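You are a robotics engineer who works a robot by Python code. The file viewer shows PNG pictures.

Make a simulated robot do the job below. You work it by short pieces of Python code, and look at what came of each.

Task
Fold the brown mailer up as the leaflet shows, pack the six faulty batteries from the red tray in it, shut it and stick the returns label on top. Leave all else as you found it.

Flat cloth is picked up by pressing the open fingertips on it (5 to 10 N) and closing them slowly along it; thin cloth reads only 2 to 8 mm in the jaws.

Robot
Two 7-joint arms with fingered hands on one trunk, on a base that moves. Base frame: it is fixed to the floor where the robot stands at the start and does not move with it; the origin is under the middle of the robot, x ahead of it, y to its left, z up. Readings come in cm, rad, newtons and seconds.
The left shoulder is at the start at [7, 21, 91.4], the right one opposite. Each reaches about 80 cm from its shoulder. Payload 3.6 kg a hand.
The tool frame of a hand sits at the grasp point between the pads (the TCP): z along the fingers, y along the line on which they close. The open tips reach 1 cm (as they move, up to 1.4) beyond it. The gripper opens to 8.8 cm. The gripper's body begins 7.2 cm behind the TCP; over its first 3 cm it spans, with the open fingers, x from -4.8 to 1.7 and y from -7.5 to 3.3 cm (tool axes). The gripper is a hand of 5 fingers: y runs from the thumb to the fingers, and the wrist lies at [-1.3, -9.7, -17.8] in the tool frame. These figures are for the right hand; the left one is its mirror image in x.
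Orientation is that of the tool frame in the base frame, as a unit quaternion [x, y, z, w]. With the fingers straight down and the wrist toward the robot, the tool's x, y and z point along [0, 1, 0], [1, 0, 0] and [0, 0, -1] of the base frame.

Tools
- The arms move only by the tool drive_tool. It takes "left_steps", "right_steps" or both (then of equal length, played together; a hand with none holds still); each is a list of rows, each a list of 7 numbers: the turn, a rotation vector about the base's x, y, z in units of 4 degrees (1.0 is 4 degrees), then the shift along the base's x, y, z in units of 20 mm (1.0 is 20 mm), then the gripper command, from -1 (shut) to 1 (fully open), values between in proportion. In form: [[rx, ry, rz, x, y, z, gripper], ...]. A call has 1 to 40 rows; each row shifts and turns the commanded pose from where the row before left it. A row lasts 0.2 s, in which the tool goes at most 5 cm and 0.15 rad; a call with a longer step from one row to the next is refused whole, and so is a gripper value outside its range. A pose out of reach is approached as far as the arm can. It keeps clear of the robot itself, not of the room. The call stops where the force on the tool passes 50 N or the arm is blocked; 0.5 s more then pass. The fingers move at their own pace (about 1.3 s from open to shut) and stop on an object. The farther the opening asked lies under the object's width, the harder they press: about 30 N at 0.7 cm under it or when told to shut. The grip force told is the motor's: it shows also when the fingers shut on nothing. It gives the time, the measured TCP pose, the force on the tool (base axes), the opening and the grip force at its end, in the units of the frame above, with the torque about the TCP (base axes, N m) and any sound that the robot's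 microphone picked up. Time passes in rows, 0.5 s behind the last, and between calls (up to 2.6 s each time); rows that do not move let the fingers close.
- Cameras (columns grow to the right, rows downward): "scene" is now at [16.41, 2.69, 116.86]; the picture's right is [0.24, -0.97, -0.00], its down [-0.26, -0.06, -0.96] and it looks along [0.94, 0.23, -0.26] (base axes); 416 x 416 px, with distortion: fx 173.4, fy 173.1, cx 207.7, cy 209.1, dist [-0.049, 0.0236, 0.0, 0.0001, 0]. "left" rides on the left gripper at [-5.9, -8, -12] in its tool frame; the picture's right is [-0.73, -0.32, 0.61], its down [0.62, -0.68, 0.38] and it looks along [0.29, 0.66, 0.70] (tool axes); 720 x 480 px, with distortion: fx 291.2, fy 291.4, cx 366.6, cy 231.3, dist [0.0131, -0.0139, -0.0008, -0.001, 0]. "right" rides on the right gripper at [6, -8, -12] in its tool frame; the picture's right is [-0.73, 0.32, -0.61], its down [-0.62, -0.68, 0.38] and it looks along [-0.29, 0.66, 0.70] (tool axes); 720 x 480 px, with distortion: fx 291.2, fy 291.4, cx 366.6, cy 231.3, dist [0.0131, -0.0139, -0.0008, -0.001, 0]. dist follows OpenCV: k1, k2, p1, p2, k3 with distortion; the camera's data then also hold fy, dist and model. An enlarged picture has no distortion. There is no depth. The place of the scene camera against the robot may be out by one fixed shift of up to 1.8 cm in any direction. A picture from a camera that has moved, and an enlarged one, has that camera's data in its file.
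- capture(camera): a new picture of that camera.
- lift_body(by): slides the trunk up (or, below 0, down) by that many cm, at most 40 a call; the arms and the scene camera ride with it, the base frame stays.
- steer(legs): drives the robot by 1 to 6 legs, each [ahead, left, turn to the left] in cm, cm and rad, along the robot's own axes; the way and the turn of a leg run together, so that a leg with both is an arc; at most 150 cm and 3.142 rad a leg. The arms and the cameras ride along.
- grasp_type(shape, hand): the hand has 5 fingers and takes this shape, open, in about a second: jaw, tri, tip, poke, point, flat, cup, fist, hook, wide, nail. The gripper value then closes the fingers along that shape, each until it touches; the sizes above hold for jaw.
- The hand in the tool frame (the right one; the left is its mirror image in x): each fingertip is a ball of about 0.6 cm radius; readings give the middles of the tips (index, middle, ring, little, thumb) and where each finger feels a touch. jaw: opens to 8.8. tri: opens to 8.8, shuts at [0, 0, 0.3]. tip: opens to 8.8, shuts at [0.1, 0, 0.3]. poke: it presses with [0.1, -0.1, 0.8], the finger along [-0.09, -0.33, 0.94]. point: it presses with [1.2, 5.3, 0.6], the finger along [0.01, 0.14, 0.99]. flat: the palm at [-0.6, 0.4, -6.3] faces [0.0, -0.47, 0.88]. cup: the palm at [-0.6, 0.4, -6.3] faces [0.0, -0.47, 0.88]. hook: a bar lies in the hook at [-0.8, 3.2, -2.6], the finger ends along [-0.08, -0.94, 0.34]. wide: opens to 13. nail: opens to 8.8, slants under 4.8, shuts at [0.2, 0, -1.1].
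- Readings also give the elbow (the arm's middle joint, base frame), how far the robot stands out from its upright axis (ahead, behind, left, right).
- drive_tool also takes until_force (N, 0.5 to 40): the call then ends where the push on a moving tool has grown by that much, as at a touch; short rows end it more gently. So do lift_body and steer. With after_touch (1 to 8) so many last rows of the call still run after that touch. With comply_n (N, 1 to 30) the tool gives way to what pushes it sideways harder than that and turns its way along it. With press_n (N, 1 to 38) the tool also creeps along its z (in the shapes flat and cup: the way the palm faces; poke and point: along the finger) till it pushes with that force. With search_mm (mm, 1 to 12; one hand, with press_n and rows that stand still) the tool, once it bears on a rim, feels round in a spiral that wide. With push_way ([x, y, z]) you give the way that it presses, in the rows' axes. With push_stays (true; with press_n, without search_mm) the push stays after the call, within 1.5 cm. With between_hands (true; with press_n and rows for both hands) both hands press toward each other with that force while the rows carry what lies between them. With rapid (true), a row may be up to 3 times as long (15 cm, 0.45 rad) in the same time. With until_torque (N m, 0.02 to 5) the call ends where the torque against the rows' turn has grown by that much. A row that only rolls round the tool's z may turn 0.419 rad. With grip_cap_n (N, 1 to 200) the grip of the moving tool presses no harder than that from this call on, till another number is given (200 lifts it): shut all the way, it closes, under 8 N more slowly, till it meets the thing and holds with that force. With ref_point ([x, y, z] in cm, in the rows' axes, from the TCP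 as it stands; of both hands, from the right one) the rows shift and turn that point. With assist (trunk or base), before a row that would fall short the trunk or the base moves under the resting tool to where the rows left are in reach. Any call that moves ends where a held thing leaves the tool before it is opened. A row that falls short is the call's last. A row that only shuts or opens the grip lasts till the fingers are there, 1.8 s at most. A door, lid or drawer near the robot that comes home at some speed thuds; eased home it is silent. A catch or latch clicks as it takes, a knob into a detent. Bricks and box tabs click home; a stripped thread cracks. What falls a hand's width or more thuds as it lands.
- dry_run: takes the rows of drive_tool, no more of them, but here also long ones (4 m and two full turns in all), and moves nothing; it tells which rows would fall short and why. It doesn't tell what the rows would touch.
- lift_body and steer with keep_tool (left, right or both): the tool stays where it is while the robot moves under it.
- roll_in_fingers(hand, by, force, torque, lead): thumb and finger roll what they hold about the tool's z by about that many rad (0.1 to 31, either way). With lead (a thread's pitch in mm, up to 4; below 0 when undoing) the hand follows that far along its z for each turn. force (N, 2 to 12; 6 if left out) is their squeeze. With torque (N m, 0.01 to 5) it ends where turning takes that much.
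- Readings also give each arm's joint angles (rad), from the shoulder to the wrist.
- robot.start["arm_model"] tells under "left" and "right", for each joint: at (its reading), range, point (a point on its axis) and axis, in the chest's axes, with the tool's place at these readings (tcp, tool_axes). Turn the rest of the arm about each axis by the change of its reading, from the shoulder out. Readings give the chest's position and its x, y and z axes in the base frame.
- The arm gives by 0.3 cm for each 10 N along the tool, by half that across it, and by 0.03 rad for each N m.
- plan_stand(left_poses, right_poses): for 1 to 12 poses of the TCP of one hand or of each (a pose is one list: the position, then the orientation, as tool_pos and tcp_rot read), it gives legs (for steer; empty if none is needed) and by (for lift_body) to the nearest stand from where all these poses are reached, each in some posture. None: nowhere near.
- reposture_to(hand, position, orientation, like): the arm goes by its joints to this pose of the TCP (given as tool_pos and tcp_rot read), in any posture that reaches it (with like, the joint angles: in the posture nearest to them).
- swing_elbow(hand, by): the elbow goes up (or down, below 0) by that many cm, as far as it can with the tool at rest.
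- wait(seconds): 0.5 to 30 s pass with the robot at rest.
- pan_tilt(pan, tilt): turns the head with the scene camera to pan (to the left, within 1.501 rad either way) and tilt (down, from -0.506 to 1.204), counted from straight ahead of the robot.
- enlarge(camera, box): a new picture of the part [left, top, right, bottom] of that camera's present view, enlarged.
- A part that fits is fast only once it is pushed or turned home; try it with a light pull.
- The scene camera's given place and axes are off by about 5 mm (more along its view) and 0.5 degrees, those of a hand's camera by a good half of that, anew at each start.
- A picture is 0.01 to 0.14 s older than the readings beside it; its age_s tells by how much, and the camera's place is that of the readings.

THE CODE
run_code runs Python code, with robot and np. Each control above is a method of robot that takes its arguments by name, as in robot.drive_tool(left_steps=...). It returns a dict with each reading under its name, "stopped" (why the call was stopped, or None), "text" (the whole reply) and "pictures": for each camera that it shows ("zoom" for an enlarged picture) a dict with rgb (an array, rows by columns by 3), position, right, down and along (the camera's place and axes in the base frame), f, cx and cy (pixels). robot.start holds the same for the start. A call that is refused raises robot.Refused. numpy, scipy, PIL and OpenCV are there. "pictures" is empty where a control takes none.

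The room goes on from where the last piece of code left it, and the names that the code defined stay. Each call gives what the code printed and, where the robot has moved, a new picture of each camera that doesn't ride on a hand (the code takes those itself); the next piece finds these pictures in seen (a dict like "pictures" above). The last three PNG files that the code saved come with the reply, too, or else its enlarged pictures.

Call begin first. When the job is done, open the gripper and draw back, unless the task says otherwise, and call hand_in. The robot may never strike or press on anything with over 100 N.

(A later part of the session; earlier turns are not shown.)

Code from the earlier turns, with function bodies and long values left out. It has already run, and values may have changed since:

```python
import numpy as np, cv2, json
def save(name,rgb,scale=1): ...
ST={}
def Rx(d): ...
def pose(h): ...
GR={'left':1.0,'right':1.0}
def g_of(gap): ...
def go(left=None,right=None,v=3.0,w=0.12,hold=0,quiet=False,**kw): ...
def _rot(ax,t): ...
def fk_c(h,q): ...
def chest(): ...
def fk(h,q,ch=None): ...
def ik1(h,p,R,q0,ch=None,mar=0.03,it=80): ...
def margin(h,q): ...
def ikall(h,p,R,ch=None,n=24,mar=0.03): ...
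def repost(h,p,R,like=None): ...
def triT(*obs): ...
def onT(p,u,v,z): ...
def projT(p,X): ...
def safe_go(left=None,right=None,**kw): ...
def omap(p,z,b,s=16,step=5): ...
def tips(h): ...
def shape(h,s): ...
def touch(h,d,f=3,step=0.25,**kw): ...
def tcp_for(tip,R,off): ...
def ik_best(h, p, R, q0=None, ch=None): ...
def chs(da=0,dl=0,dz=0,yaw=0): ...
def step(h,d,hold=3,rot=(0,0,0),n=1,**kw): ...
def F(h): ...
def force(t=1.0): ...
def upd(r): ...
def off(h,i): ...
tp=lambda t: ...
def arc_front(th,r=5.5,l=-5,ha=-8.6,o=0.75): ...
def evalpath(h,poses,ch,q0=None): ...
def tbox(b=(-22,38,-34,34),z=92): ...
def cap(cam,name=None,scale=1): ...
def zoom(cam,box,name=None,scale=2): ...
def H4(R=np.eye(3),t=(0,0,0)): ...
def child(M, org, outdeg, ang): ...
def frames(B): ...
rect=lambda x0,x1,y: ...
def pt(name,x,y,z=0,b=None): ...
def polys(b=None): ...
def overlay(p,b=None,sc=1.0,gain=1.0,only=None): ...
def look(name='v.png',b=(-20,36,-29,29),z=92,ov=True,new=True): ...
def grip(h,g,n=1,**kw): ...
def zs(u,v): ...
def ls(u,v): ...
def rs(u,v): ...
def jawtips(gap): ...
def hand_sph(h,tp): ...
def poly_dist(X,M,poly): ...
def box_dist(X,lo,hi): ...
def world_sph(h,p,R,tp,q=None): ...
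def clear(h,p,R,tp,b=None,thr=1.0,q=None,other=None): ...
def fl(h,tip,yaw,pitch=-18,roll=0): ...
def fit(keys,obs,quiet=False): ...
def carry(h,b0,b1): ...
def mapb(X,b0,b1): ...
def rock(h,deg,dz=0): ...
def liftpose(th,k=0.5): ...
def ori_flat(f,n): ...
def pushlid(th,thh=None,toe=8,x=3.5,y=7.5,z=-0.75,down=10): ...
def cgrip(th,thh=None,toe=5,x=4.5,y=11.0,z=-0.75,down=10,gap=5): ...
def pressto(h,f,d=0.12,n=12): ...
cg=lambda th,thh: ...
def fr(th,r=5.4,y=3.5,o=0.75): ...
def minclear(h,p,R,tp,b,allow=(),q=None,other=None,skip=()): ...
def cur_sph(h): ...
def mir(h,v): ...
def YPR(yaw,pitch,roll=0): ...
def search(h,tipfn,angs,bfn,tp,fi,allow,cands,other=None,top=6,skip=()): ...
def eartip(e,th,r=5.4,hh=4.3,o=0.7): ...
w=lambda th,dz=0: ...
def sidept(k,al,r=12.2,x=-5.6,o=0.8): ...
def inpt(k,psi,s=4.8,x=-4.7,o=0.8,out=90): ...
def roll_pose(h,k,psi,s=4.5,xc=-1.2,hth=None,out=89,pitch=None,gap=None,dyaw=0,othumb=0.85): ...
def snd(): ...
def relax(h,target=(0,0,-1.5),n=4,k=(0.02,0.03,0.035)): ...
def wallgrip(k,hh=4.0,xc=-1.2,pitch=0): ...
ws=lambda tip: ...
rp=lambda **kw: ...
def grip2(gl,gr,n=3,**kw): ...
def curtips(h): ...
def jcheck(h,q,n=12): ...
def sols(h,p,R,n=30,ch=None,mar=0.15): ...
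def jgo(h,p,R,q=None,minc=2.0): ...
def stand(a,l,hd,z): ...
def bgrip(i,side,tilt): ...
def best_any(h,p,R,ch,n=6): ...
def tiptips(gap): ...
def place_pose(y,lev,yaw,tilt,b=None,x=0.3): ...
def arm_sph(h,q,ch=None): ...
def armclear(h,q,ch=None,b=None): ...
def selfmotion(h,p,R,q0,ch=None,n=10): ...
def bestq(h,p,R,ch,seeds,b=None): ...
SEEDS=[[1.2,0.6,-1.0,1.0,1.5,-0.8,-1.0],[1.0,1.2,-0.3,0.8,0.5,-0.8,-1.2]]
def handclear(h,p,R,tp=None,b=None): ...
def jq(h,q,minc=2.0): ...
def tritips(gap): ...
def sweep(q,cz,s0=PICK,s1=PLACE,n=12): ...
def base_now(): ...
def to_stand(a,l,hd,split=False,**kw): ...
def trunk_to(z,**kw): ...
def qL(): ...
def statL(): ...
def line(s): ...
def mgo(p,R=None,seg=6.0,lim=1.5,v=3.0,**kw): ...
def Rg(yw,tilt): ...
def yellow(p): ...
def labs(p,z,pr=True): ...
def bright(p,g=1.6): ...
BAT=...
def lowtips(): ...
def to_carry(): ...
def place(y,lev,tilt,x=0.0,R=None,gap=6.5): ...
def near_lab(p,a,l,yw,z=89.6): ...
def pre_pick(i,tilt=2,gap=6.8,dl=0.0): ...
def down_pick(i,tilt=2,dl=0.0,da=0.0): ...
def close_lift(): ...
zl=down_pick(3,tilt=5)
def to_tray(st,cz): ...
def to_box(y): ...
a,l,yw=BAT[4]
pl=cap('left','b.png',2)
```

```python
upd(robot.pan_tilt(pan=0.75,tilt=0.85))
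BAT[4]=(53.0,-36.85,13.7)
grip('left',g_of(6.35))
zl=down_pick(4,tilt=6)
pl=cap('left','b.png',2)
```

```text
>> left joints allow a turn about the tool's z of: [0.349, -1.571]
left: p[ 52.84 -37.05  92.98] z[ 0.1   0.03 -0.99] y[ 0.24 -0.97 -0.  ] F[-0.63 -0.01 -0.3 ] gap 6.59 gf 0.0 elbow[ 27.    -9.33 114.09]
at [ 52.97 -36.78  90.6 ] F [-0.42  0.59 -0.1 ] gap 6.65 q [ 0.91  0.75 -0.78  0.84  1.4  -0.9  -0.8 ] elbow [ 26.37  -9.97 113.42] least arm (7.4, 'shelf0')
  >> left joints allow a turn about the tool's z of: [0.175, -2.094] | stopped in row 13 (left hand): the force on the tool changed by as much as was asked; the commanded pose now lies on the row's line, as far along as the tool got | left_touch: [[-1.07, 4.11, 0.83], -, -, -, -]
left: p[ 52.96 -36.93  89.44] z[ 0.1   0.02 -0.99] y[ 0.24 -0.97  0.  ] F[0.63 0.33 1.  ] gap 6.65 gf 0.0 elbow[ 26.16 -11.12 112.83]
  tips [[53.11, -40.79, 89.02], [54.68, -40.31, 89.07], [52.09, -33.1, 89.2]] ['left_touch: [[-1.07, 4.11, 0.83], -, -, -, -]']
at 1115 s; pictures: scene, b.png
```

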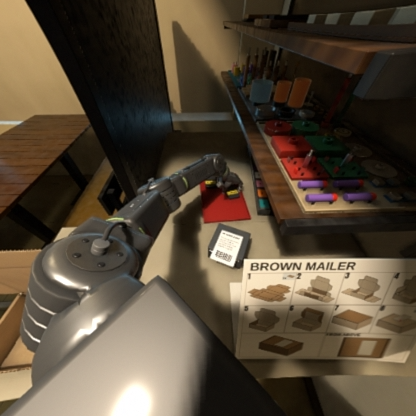

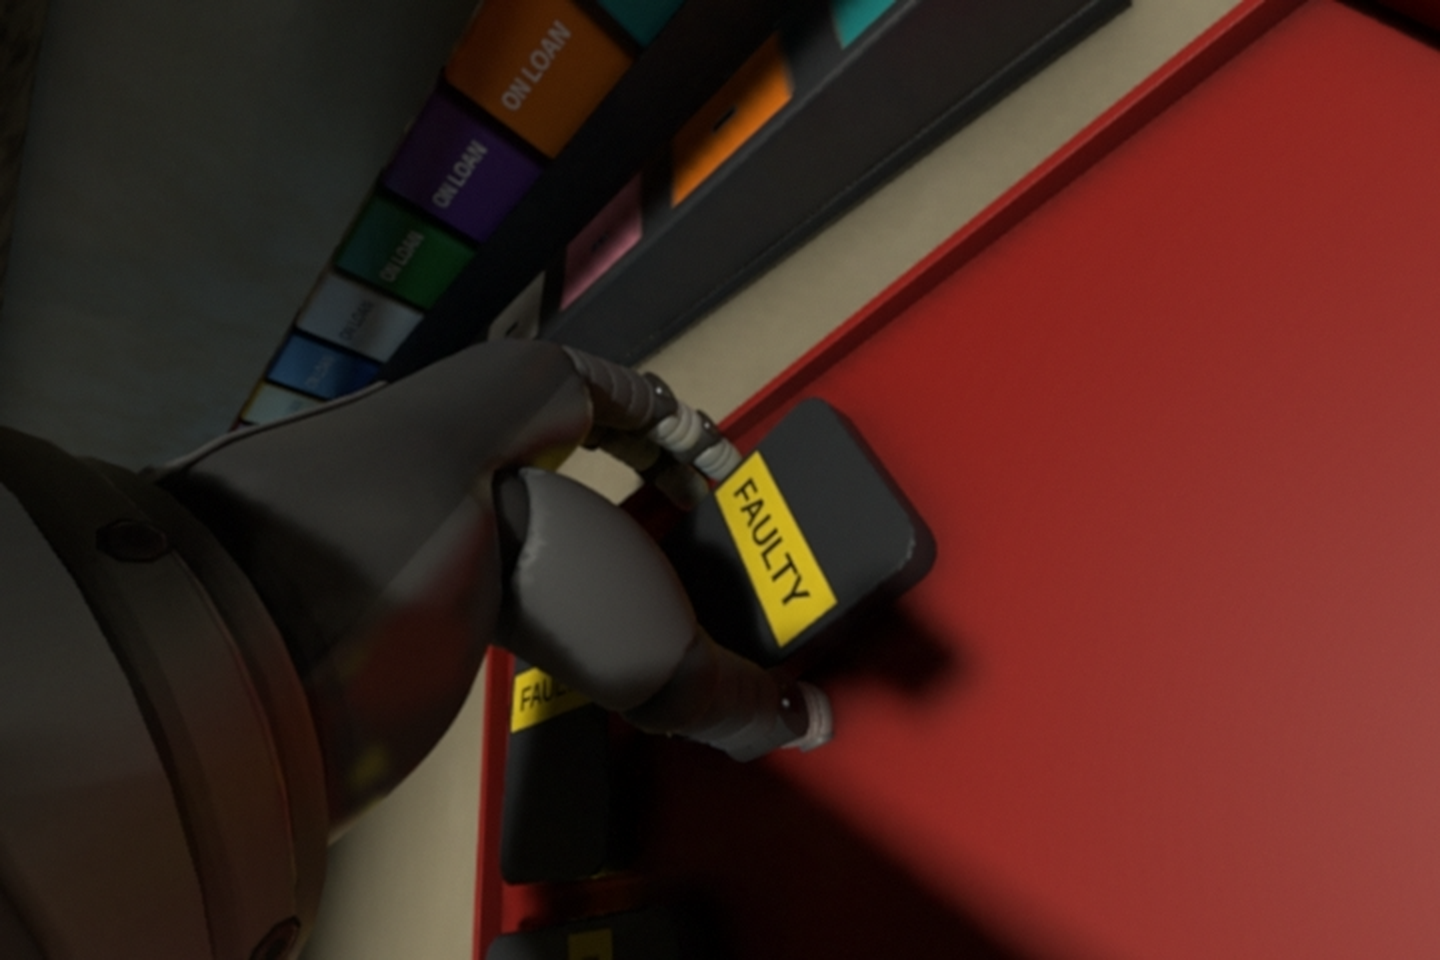

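```python
close_lift()
to_box(3.6)
place(3.6,1,6,gap=6.2)
look('v.png',b=(-16,16,0,35),z=92)
```

```text
>> left joints allow a turn about the tool's z of: [0.175, -2.094] | left_touch: [[-0.79, 2.7, 0.49], [0.75, 2.54, 0.32], -, -, [-0.02, -2.99, 0.31]]
left: p[ 53.1  -36.82  89.46] z[ 0.1   0.02 -0.99] y[ 0.24 -0.97  0.01] F[ 0.54 -0.34 -0.4 ] gap 5.02 gf 12.4 elbow[ 26.07 -10.59 112.72]
  tips [[53.11, -39.86, 88.96], [54.49, -39.57, 89.29], [52.36, -33.53, 89.13]] ['left_touch: [[-0.79, 2.7, 0.49], [0.75, 2.54, 0.32], -, -, [-0.02, -2.99, 0.31]]']
  >> left joints allow a turn about the tool's z of: [0.349, -1.571] | left_touch: [[-0.72, 2.65, 0.38], [0.77, 2.59, 0.37], -, -, [0.0, -2.93, 0.27]]
left: p[ 53.01 -36.76  92.31] z[ 0.1   0.02 -0.99] y[ 0.24 -0.97  0.  ] F[ 0.16 -0.16 -0.8 ] gap 5.02 gf 12.0 elbow[ 26.66  -9.81 113.88]
  tips [[53.02, -39.8, 91.8], [54.41, -39.51, 92.12], [52.28, -33.47, 91.99]] ['left_touch: [[-0.72, 2.65, 0.38], [0.77, 2.59, 0.37], -, -, [0.0, -2.93, 0.27]]']
at [ 53.1  -36.58  97.18] F [ 0.05 -0.73 -0.9 ] gap 5.02 q [ 0.96  0.83 -0.76  0.99  1.35 -1.02 -0.67] elbow [ 27.43  -8.25 115.44] least arm (5.7, 'shelf0')
at [ 50.89 -32.06  99.04] F [ 0.47  0.17 -0.4 ] gap 5.02 q [ 0.85  0.99 -0.69  1.2   1.5  -1.08 -0.9 ] elbow [ 26.8   -2.88 116.01] least arm (4.1, 'partition8')
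chest [-20.85 -19.75 132.12] None
base [-27.73 -12.28 -45.35] chest [-27.5  -12.63 132.08] stopped None
  q [ 0.78  0.94 -0.72  1.1   1.53 -0.98 -1.  ] margin 0.44 elbow [ 19.45   3.17 119.96] arm (4.1, 'tuck10') hand (9, '')
chest [-27.56 -12.58 138.27] None
at [ 34.44 -22.67 120.85] F [ 0.39 -0.5  -0.3 ] gap 5.03 q [ 0.75  1.33 -0.61  1.83  1.52 -1.09 -0.47] elbow [ 18.43  12.54 133.7 ] least arm (3.9, 'partition4')
sweep ((5.7, 'partition3'), (4.05, 'tuck/thumb'))
base [-60.5   19.03 -44.72] chest [-60.11  19.17 138.38] stopped None
at [ -1.53  17.14 120.37] F [-0.2   0.57 -0.3 ] gap 5.03 q [ 0.58  1.72 -0.68  1.97  1.91 -0.81 -0.66] elbow [-19.08  51.12 142.26] least arm (20.1, 'tuck0')
at [ -0.86  20.95 102.28] F [-0.7   0.18 -1.8 ] gap 5.03 q [ 0.39  1.54 -0.96  1.71  2.09 -0.52 -1.1 ] elbow [-17.41  49.14 135.96] least arm (7.2, 'tuck0')
  tips [[-1.64, 17.93, 101.94], [-0.1, 17.97, 101.92], [-0.87, 24.27, 101.9]] ['left_touch: [[-0.84, 2.59, 0.26], [0.63, 2.6, 0.44], -, -, [0.0, -2.98, 0.26]]']
model clear (1.47, 'r2L/thumb')
at [ 0.18 20.67 98.5 ] F [ 0.23 -0.34 -0.1 ] gap 5.03 q [ 0.36  1.44 -0.96  1.61  2.08 -0.48 -1.19] elbow [-16.91  48.52 133.14] least arm (5.7, 'tuck0')
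at [ 0.23 20.92 91.53] F [ 0.6  -0.21 -1.8 ] gap 5.03 q [ 0.29  1.26 -0.94  1.4   2.13 -0.47 -1.38] elbow [-17.22  46.24 128.04] least arm (4.0, 'fL0')
  >> left joints allow a turn about the tool's z of: [2.269, -0.175] | stopped in row 11 (left hand): the force on the tool changed by as much as was asked; the commanded pose now lies on the row's line, as far along as the tool got | left_touch: [[-0.83, 2.58, 0.28], [0.64, 2.66, 0.37], -, -, [0.06, -3.01, 0.3]]
left: p[ 0.1  20.84 90.4 ] z[ 0.11 -0.   -0.99] y[-0.01 -1.    0.  ] F[-0.28 -0.42  1.5 ] gap 5.02 gf 12.2 elbow[-17.75  46.27 126.97]
  tips [[-0.69, 17.82, 90.04], [0.8, 17.85, 90.16], [0.16, 24.24, 90.02]] ['left_touch: [[-0.83, 2.58, 0.28], [0.64, 2.66, 0.37], -, -, [0.06, -3.01, 0.3]]']
  >> left joints allow a turn about the tool's z of: [2.269, -0.175]
left: p[ 0.12 20.84 90.4 ] z[ 0.11 -0.   -0.99] y[-0.01 -1.    0.  ] F[0. 0. 0.] gap 6.21 gf 0.1 elbow[-17.43  45.92 127.15]
  tips [[-0.64, 17.11, 90.03], [0.85, 17.15, 90.08], [0.22, 24.62, 89.97]] []
at [ -0.95  20.9  102.34] F [-0.92  0.2  -0.1 ] gap 6.21 q [ 0.33  1.55 -0.91  1.74  2.06 -0.47 -1.1 ] elbow [-17.45  49.52 136.18] least arm (6.4, 'tuck0')
at 1155 s; pictures: scene, v.png
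```

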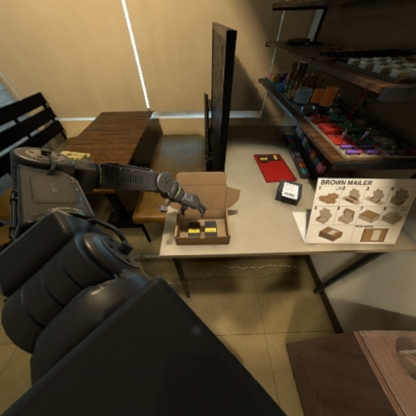

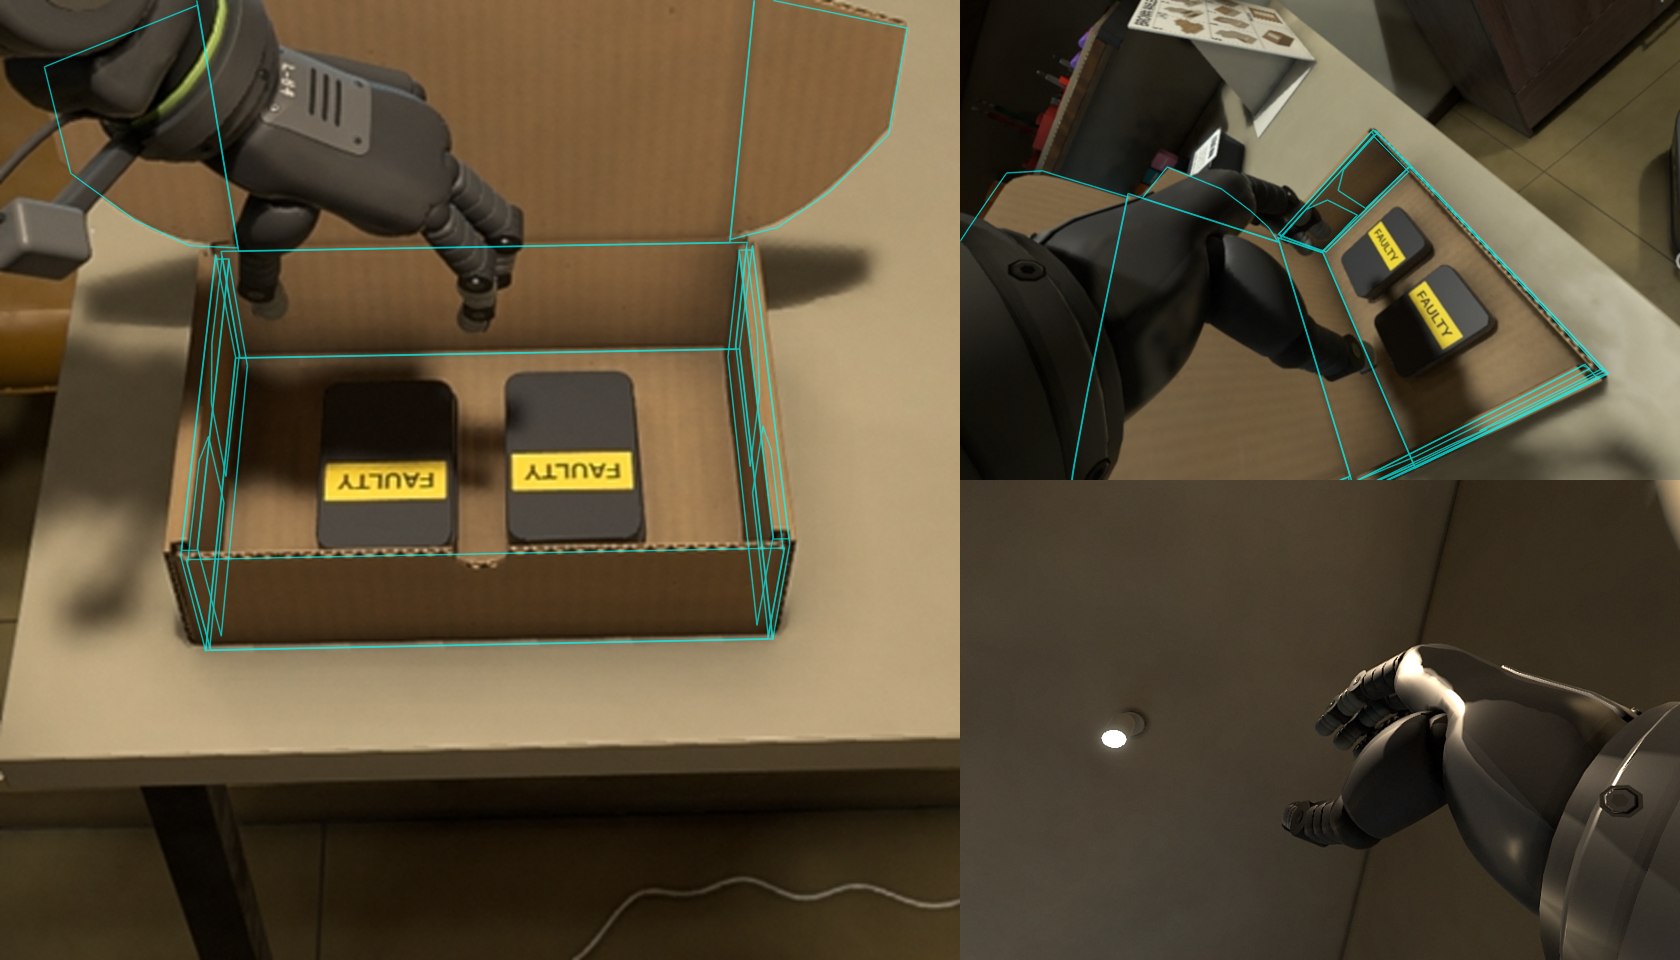

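```python
to_tray(line(0.3),126)
GR['left']=g_of(2.2)
mgo([55,-27.4,96],Rg(0,25))
trunk_to(123.5,keep_tool='left')
mgo([58.7,-27.4,92.5],Rg(0,25));statL()
pl=cap('left','b.png',2);pT0=pl;labs(pl,89.6)
save('m.png',omap(bright(pl),89.6,(44,68,-44,-18),s=30,step=2));lowtips()
```

```text
at [ -1.66  16.57 120.98] F [ 0.23 -0.34  0.1 ] gap 6.21 q [ 0.51  1.74 -0.6   2.    1.89 -0.79 -0.62] elbow [-19.26  51.   142.82] least arm (10.0, 'tuck0')
at [  1.91   9.14 121.01] F [-1.1  -0.49  0.1 ] gap 6.21 q [ 0.72  1.28 -0.54  1.82  1.49 -1.15 -0.48] elbow [-14.33  44.22 132.14] least arm (20.0, 'tuck1')
sweep ((6.1, 'partition3'), (4.5, 'tuck/thumb'))
base [-27.72 -12.45 -44.95] chest [-26.98 -13.02 138.3 ] stopped None
at [ 41.31 -25.93 110.13] F [ 1.19  0.53 -0.1 ] gap 6.21 q [ 0.72  1.01 -0.62  1.38  1.42 -1.06 -0.77] elbow [ 19.53   5.33 126.27] least arm (4.8, 'partition4')
at [ 43.9 -25.  100.1] F [ 0.04 -0.41  0.4 ] gap 6.21 q [ 0.66  0.86 -0.61  1.06  1.45 -0.9  -1.08] elbow [ 18.43   2.41 122.67] least arm (5.1, 'partition4')
  q [ 0.78  0.94 -0.9   1.06  1.63 -0.79 -1.07] margin 0.62 elbow [ 19.71   2.85 125.53] arm (4.8, 'partition4') hand (9, '')
base [-21.23 -19.29 -45.06] chest [-20.96 -19.37 138.11] stopped None
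  q [ 0.77  0.94 -0.89  1.06  1.63 -0.79 -1.07] margin 0.62 elbow [ 26.13  -3.66 125.24] arm (5.2, 'partition8') hand (6.48, 'shelf/palm')
chest [-20.95 -19.54 126.25] None
  q [ 0.93  1.09 -0.88  1.29  1.58 -0.98 -0.85] margin 0.43 elbow [ 27.3   -0.81 118.13] arm (3.0, 'partition8') hand (6.56, 'shelf/palm')
at [ 55.   -27.43  95.98] F [-0.01  0.32 -0.1 ] gap 2.19 q [ 0.78  1.13 -0.85  1.24  1.56 -0.73 -1.06] elbow [ 26.11   0.95 116.87] least arm (2.1, 'partition6')
chest [-20.84 -19.54 123.24] None
at [ 58.58 -27.31  92.5 ] F [0.41 0.04 0.6 ] gap 2.19 q [ 0.87  1.   -0.82  0.96  1.63 -0.81 -1.29] elbow [ 26.66  -2.95 112.91] least arm (3.5, 'partition6')
  q [ 0.87  1.   -0.82  0.96  1.63 -0.81 -1.29] margin 0.61 elbow [ 26.66  -2.95 112.91] arm (3.5, 'partition6') hand (9, '')
    [ 59.2  -25.9    1.85   0.46  -1.68]
    [ 59.29 -28.96   1.99   0.54   2.38]
    [ 60.45 -36.58   2.63   2.25  87.86]
  tips [[58.09, -29.01, 91.91], [59.31, -28.98, 92.56], [58.7, -25.61, 92.29]] []
at 1180 s; pictures: scene, b.png, m.png
```

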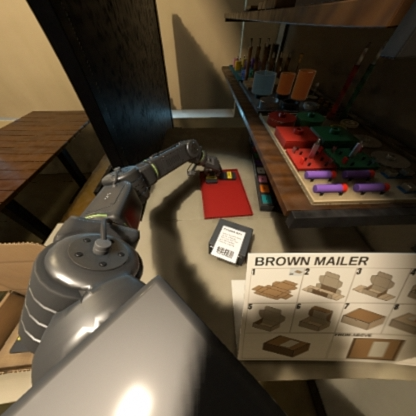

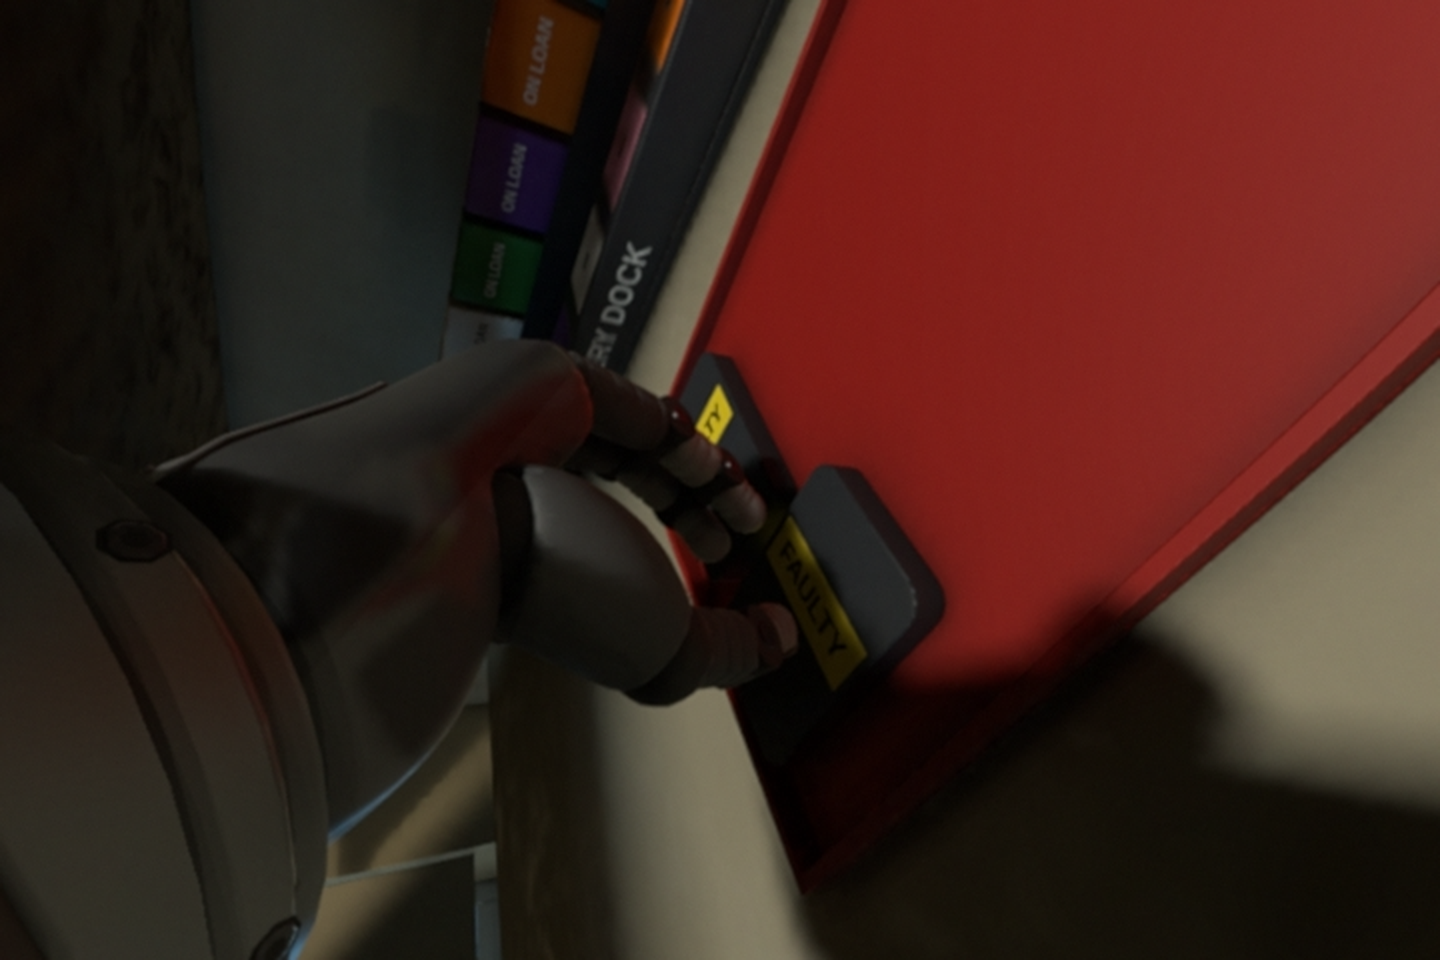

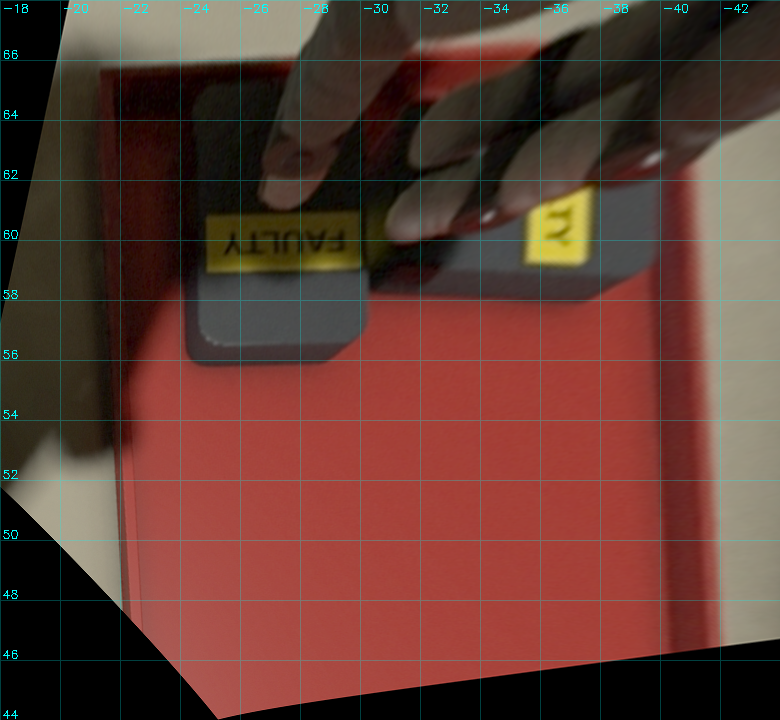

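```python
Rr=lambda t:Rx(-3)*Rg(0,t)
print((Rr(25).apply([0,-1,0])))
mgo([59.6,-27.3,91.6],Rr(25));lowtips()
touch('left',[0,0,-2],f=2,step=0.12);lowtips()
p0,_=pose('left')
r=go(left=(p0+[-3.5,0,0],Rr(19)),v=0.35,press_n=3,push_way=[0,0,-1]);lowtips();statL()
pl=cap('left');m1=omap(bright(pl),89.6,(44,68,-44,-18),s=30,step=2)
save('m.png',m1)
```

```text
[-0.    1.   -0.05]
at [ 59.8  -27.41  91.57] F [ 0.47  0.48 -0.4 ] gap 2.19 q [ 0.88  0.95 -0.78  0.84  1.7  -0.81 -1.41] elbow [ 26.89  -4.07 112.  ] least arm (4.4, 'partition6')
  tips [[59.31, -29.13, 91.05], [60.53, -29.07, 91.69], [59.92, -25.72, 91.29]] []
  >> left joints allow a turn about the tool's z of: [0.349, -0.349] | stopped in row 9 (left hand): the force on the tool changed by as much as was asked; the commanded pose now lies on the row's line, as far along as the tool got | left_touch: [[-1.14, 1.7, 0.99], -, -, -, -]
left: p[ 59.71 -27.45  90.9 ] z[ 0.42 -0.04 -0.91] y[-0.   -1.    0.04] F[ 0.7  -0.49  2.1 ] gap 2.19 gf 0.1 elbow[ 26.81  -4.73 112.28]
  tips [[59.18, -29.0, 90.41], [60.45, -29.11, 91.02], [59.83, -25.76, 90.62]] ['left_touch: [[-1.14, 1.7, 0.99], -, -, -, -]']
  >> left joints allow a turn about the tool's z of: [0.524, -0.349] | left_touch: [-, -, -, -, [-0.33, -1.98, 1.05]]
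left: p[ 56.15 -27.3   90.59] z[ 0.33 -0.05 -0.94] y[ 0.01 -1.    0.05] F[0.15 0.48 0.8 ] gap 2.27 gf 0.0 elbow[ 26.19  -1.81 112.2 ]
   left off by [-0.05  0.15 -0.31] 0.5 deg
  tips [[55.53, -29.0, 90.14], [56.91, -28.96, 90.65], [56.24, -25.61, 90.29]] ['left_touch: [-, -, -, -, [-0.33, -1.98, 1.05]]']
  q [ 0.79  1.02 -0.78  1.    1.71 -0.82 -1.27] margin 0.59 elbow [ 26.19  -1.81 112.2 ] arm (3.1, 'partition6') hand (9, '')
at 1185 s; pictures: scene, m.png
```

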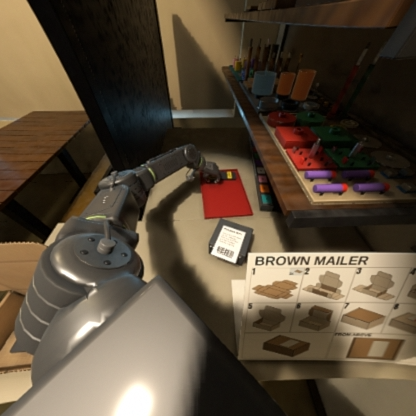

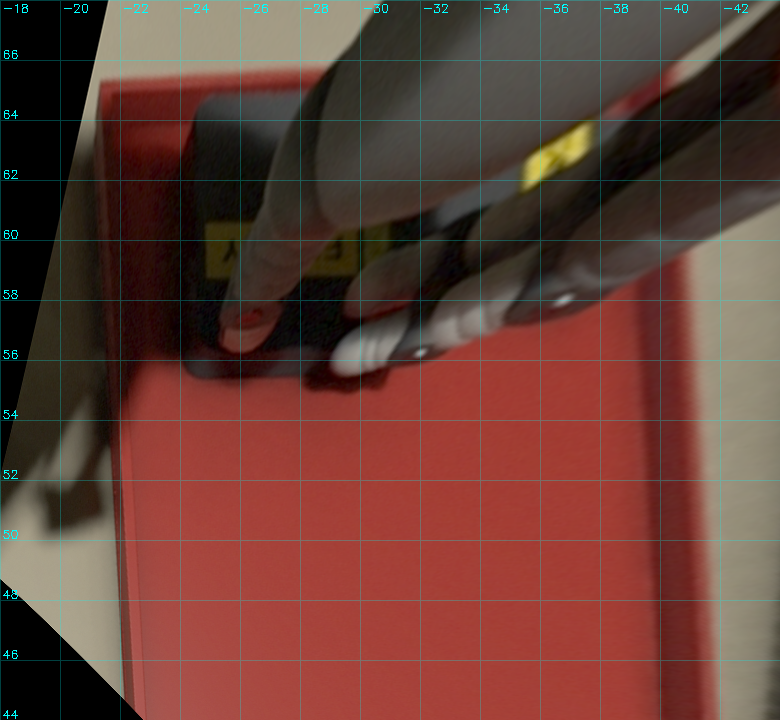

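```python
p0,R0=pose('left');go(left=(p0+[0,0,2],R0),v=1,quiet=True)
GR['left']=g_of(6.5)
mgo([56.5,-28.5,96],Rg(0,14));statL()
pl=cap('left','b.png',2);labs(pl,89.6)
save('m.png',omap(bright(pl,2),89.6,(34,68,-44,-18),s=30,step=2));lowtips()
```

```text
at [ 56.41 -28.47  96.06] F [-0.73  0.27 -0.5 ] gap 6.42 q [ 0.98  0.99 -0.81  0.95  1.63 -1.04 -1.15] elbow [ 27.74  -3.88 114.52] least arm (4.0, 'partition8')
  q [ 0.98  0.99 -0.81  0.95  1.63 -1.04 -1.15] margin 0.37 elbow [ 27.74  -3.88 114.52] arm (4.0, 'partition8') hand (9, '')
    [ 59.64 -27.53   4.85   1.68   1.19]
    [ 61.66 -36.57   5.26   1.92  87.43]
  tips [[55.68, -32.25, 95.45], [57.12, -32.32, 95.98], [56.45, -24.48, 95.83]] []
at 1187 s; pictures: scene, b.png, m.png
```

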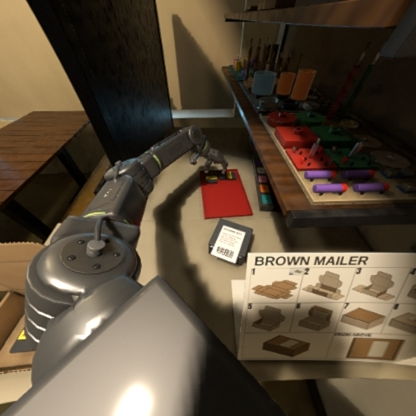

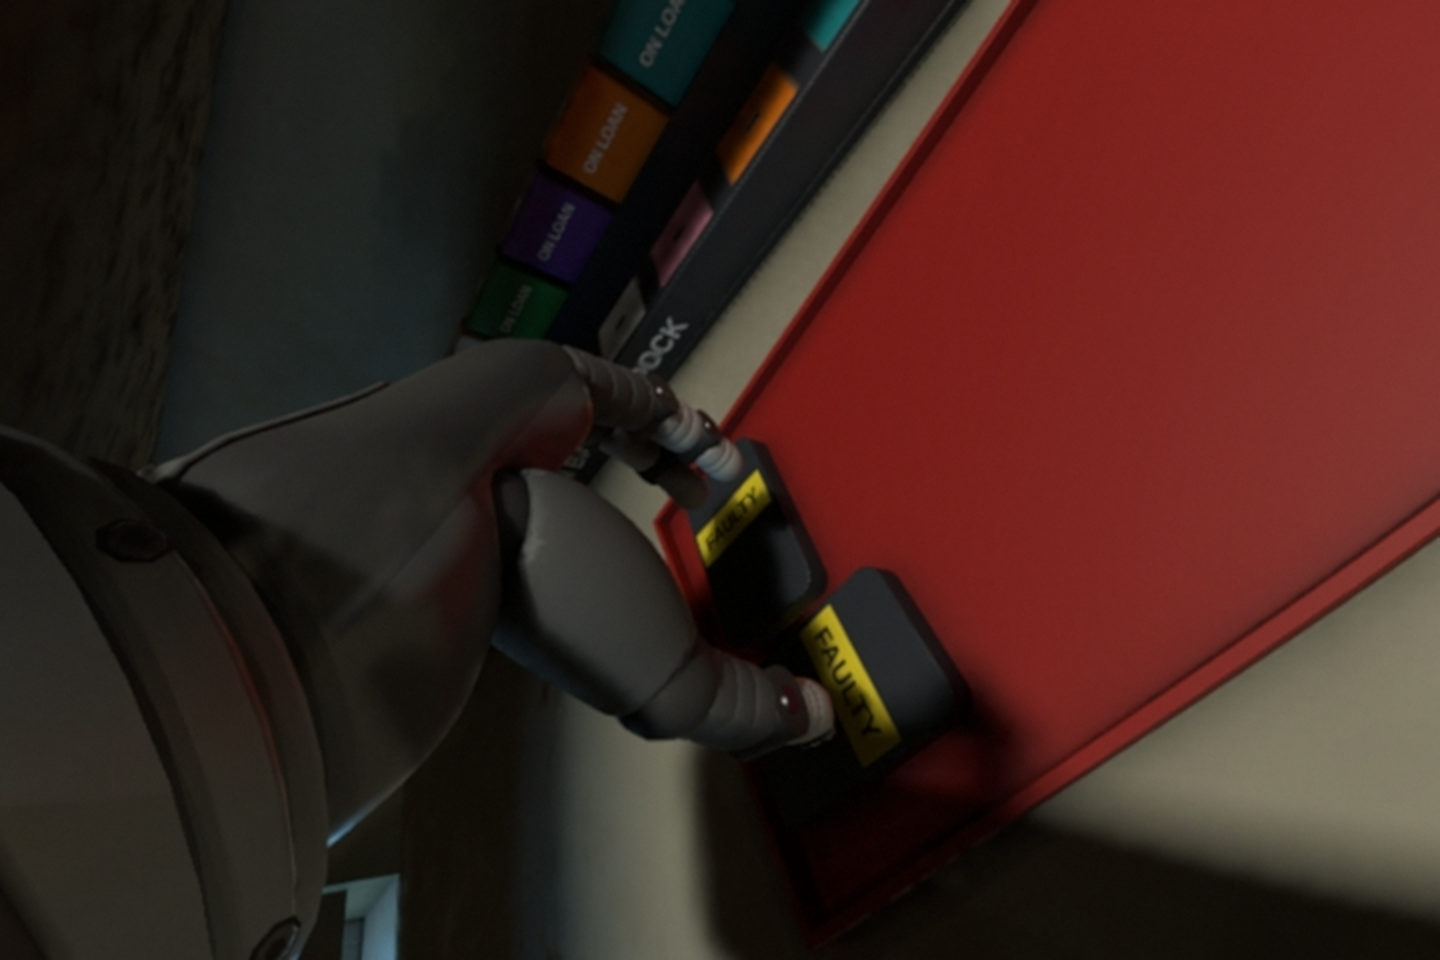

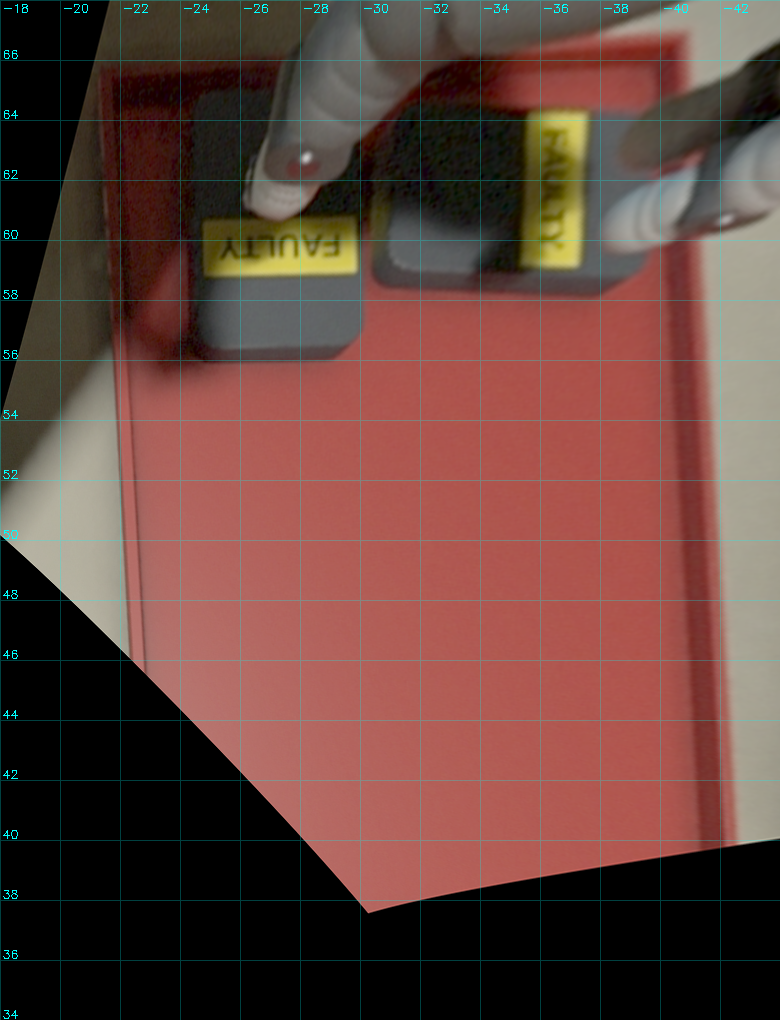

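```python
BAT[5]=(57.65,-27.35,1.0)
GR['left']=g_of(6.4)
mgo([57.65,-27.3,92],Rg(1,14))
zl=down_pick(5,tilt=14)
pl=cap('left','b.png',2)
```

```text
at [ 57.6  -27.46  91.98] F [ 0.52 -0.56 -0.3 ] gap 6.41 q [ 0.96  0.91 -0.78  0.77  1.65 -1.02 -1.3 ] elbow [ 27.48  -5.89 113.41] least arm (5.4, 'partition8')
at [ 57.64 -27.4   90.79] F [ 0.56  0.52 -0.6 ] gap 6.41 q [ 0.95  0.89 -0.78  0.73  1.65 -1.   -1.33] elbow [ 27.64  -6.17 112.97] least arm (5.9, 'partition8')
  >> left joints allow a turn about the tool's z of: [0.175, -0.524] | stopped in row 14 (left hand): the force on the tool changed by as much as was asked; the commanded pose now lies on the row's line, as far along as the tool got | left_touch: [[-1.13, 4.11, 0.97], -, -, -, -]
left: p[ 57.71 -27.39  89.47] z[ 0.24  0.   -0.97] y[ 0.02 -1.    0.  ] F[-1.08  0.04  1.  ] gap 6.36 gf 0.0 elbow[ 27.48  -7.32 112.58]
  tips [[57.19, -31.21, 89.07], [58.47, -31.23, 89.39], [57.69, -23.57, 89.27]] ['left_touch: [[-1.13, 4.11, 0.97], -, -, -, -]']
at 1192 s; pictures: scene, b.png
```

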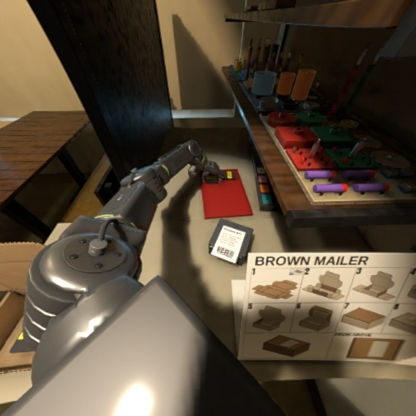

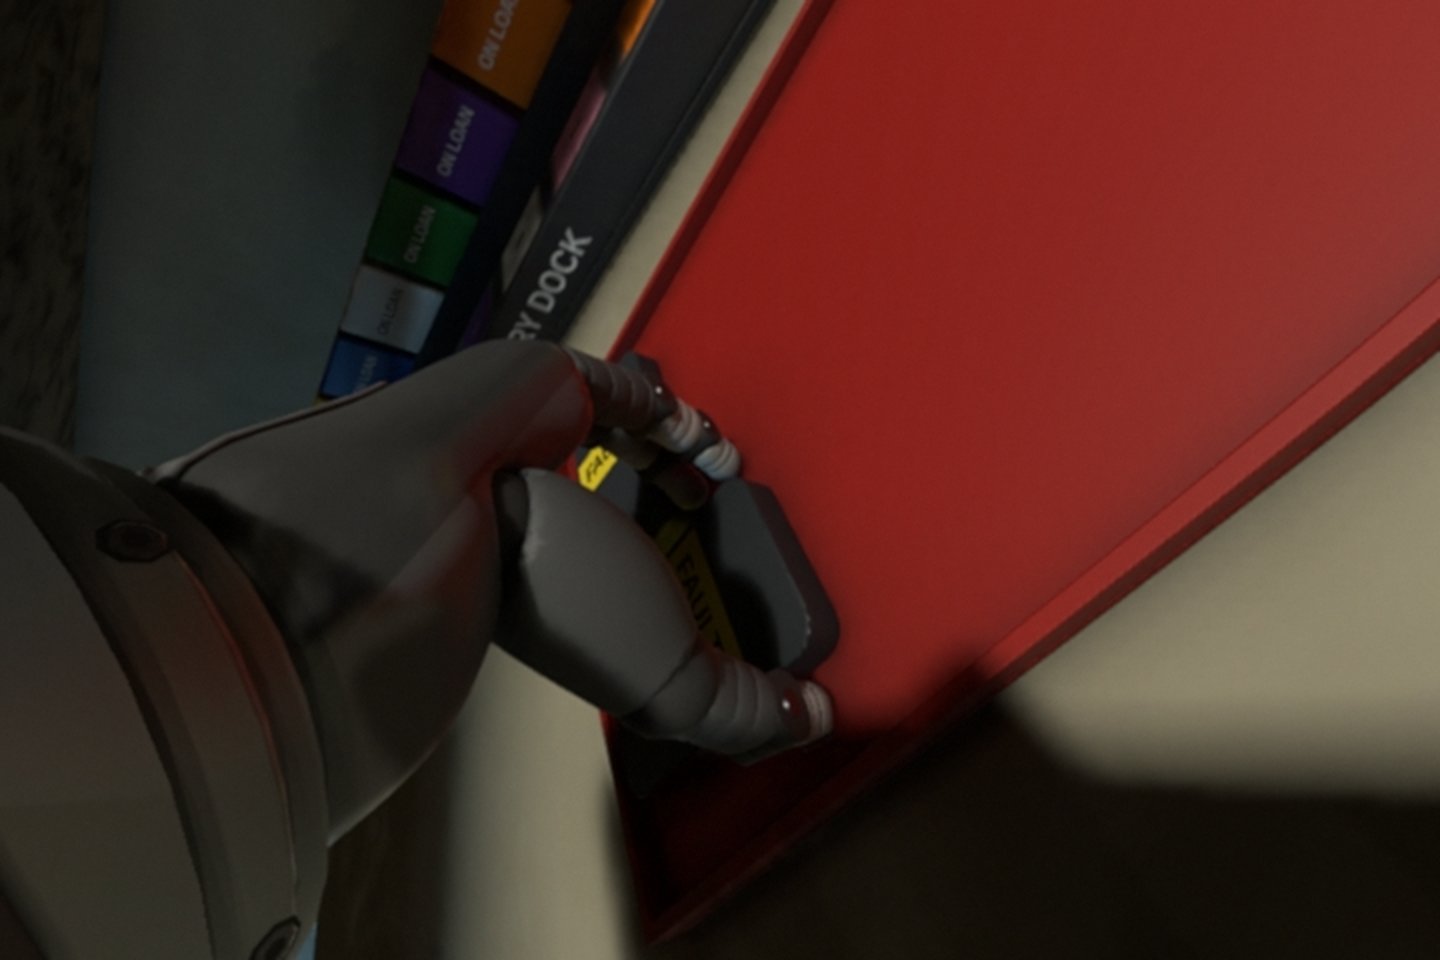

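```python
step('left',[0,0,0.06]);grip('left',g_of(4.2),n=3,grip_cap_n=10);lowtips()
p0,R0=pose('left')
go(left=(p0+[0,0,0.4],R0),v=0.3,quiet=True)
mgo(p0+[-6.5,-0.3,0.4],R0,seg=3.5,v=1.0,until_force=4);lowtips()
mgo(p0+[-8.5,-2.3,0.4],R0,v=1.0,until_force=4)
touch('left',[0,0,-1],f=1.5,step=0.12)
grip('left',g_of(6.8),n=3)
p1,R1=pose('left');go(left=(p1+[0,0,2.5],R1),v=0.8,quiet=True)
mgo([52.3,-29.7,94],Rg(1,6))
pl=cap('left','b.png',2);labs(pl,89.6)
save('m.png',omap(bright(pl,2),89.6,(40,68,-44,-18),s=30,step=2));lowtips()
```

```text
>> left joints allow a turn about the tool's z of: [0.175, -0.524] | left_touch: [[-0.82, 2.8, 0.44], [0.7, 2.82, 0.23], -, -, [0.02, -2.81, 0.29]]
left: p[ 57.65 -27.24  89.54] z[ 0.24  0.   -0.97] y[ 0.02 -1.    0.  ] F[ 0.26 -0.44 -0.7 ] gap 5.04 gf 9.5 elbow[ 27.32  -7.01 112.31]
  tips [[57.1, -30.39, 89.01], [58.47, -30.37, 89.38], [57.73, -24.07, 89.29]] ['left_touch: [[-0.82, 2.8, 0.44], [0.7, 2.82, 0.23], -, -, [0.02, -2.81, 0.29]]']
at [ 50.96 -27.69  89.97] F [ 0.38  0.13 -0.5 ] gap 5.1 q [ 0.69  1.1  -0.77  1.25  1.61 -0.84 -0.99] elbow [ 25.52   0.9  112.53] least arm (2.6, 'partition6')
  tips [[50.38, -30.92, 89.45], [51.78, -30.82, 89.81], [51.04, -24.52, 89.72]] ['left_touch: [[-0.67, 2.8, 0.38], [0.7, 2.82, 0.28], -, -, [0.05, -2.79, 0.29]]']
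at [ 49.33 -29.5   90.05] F [ 0.48 -0.15 -0.4 ] gap 5.1 q [ 0.69  1.1  -0.79  1.33  1.53 -0.81 -0.88] elbow [ 25.4    0.87 112.37] least arm (3.0, 'partition6')
  >> left joints allow a turn about the tool's z of: [0.873, -1.571] | stopped in row 6 (left hand): the force on the tool changed by as much as was asked; the commanded pose now lies on the row's line, as far along as the tool got | left_touch: [[-0.7, 2.91, 0.37], [0.83, 2.76, 0.33], -, -, [0.04, -2.85, 0.27]]
left: p[ 49.25 -29.52  89.6 ] z[ 0.25  0.   -0.97] y[ 0.02 -1.   -0.  ] F[ 0.23 -0.34  0.  ] gap 5.05 gf 9.7 elbow[ 25.58   0.99 112.07]
  >> left joints allow a turn about the tool's z of: [0.873, -1.571]
left: p[ 49.26 -29.52  89.59] z[ 0.25  0.   -0.97] y[ 0.02 -1.   -0.  ] F[ 0.12  0.26 -0.5 ] gap 6.79 gf 0.0 elbow[ 25.58   0.99 112.07]
at [ 52.32 -29.68  94.21] F [-0.54  0.34  0.3 ] gap 6.79 q [ 0.89  0.99 -0.76  1.06  1.62 -1.09 -1.01] elbow [ 27.13  -2.97 113.49] least arm (4.0, 'partition8')
    [ 51.17 -29.7    5.25   2.01   1.55]
  tips [[51.61, -33.71, 93.86], [53.17, -33.69, 94.0], [52.27, -25.64, 94.0]] []
at 1207 s; pictures: scene, b.png, m.png
```

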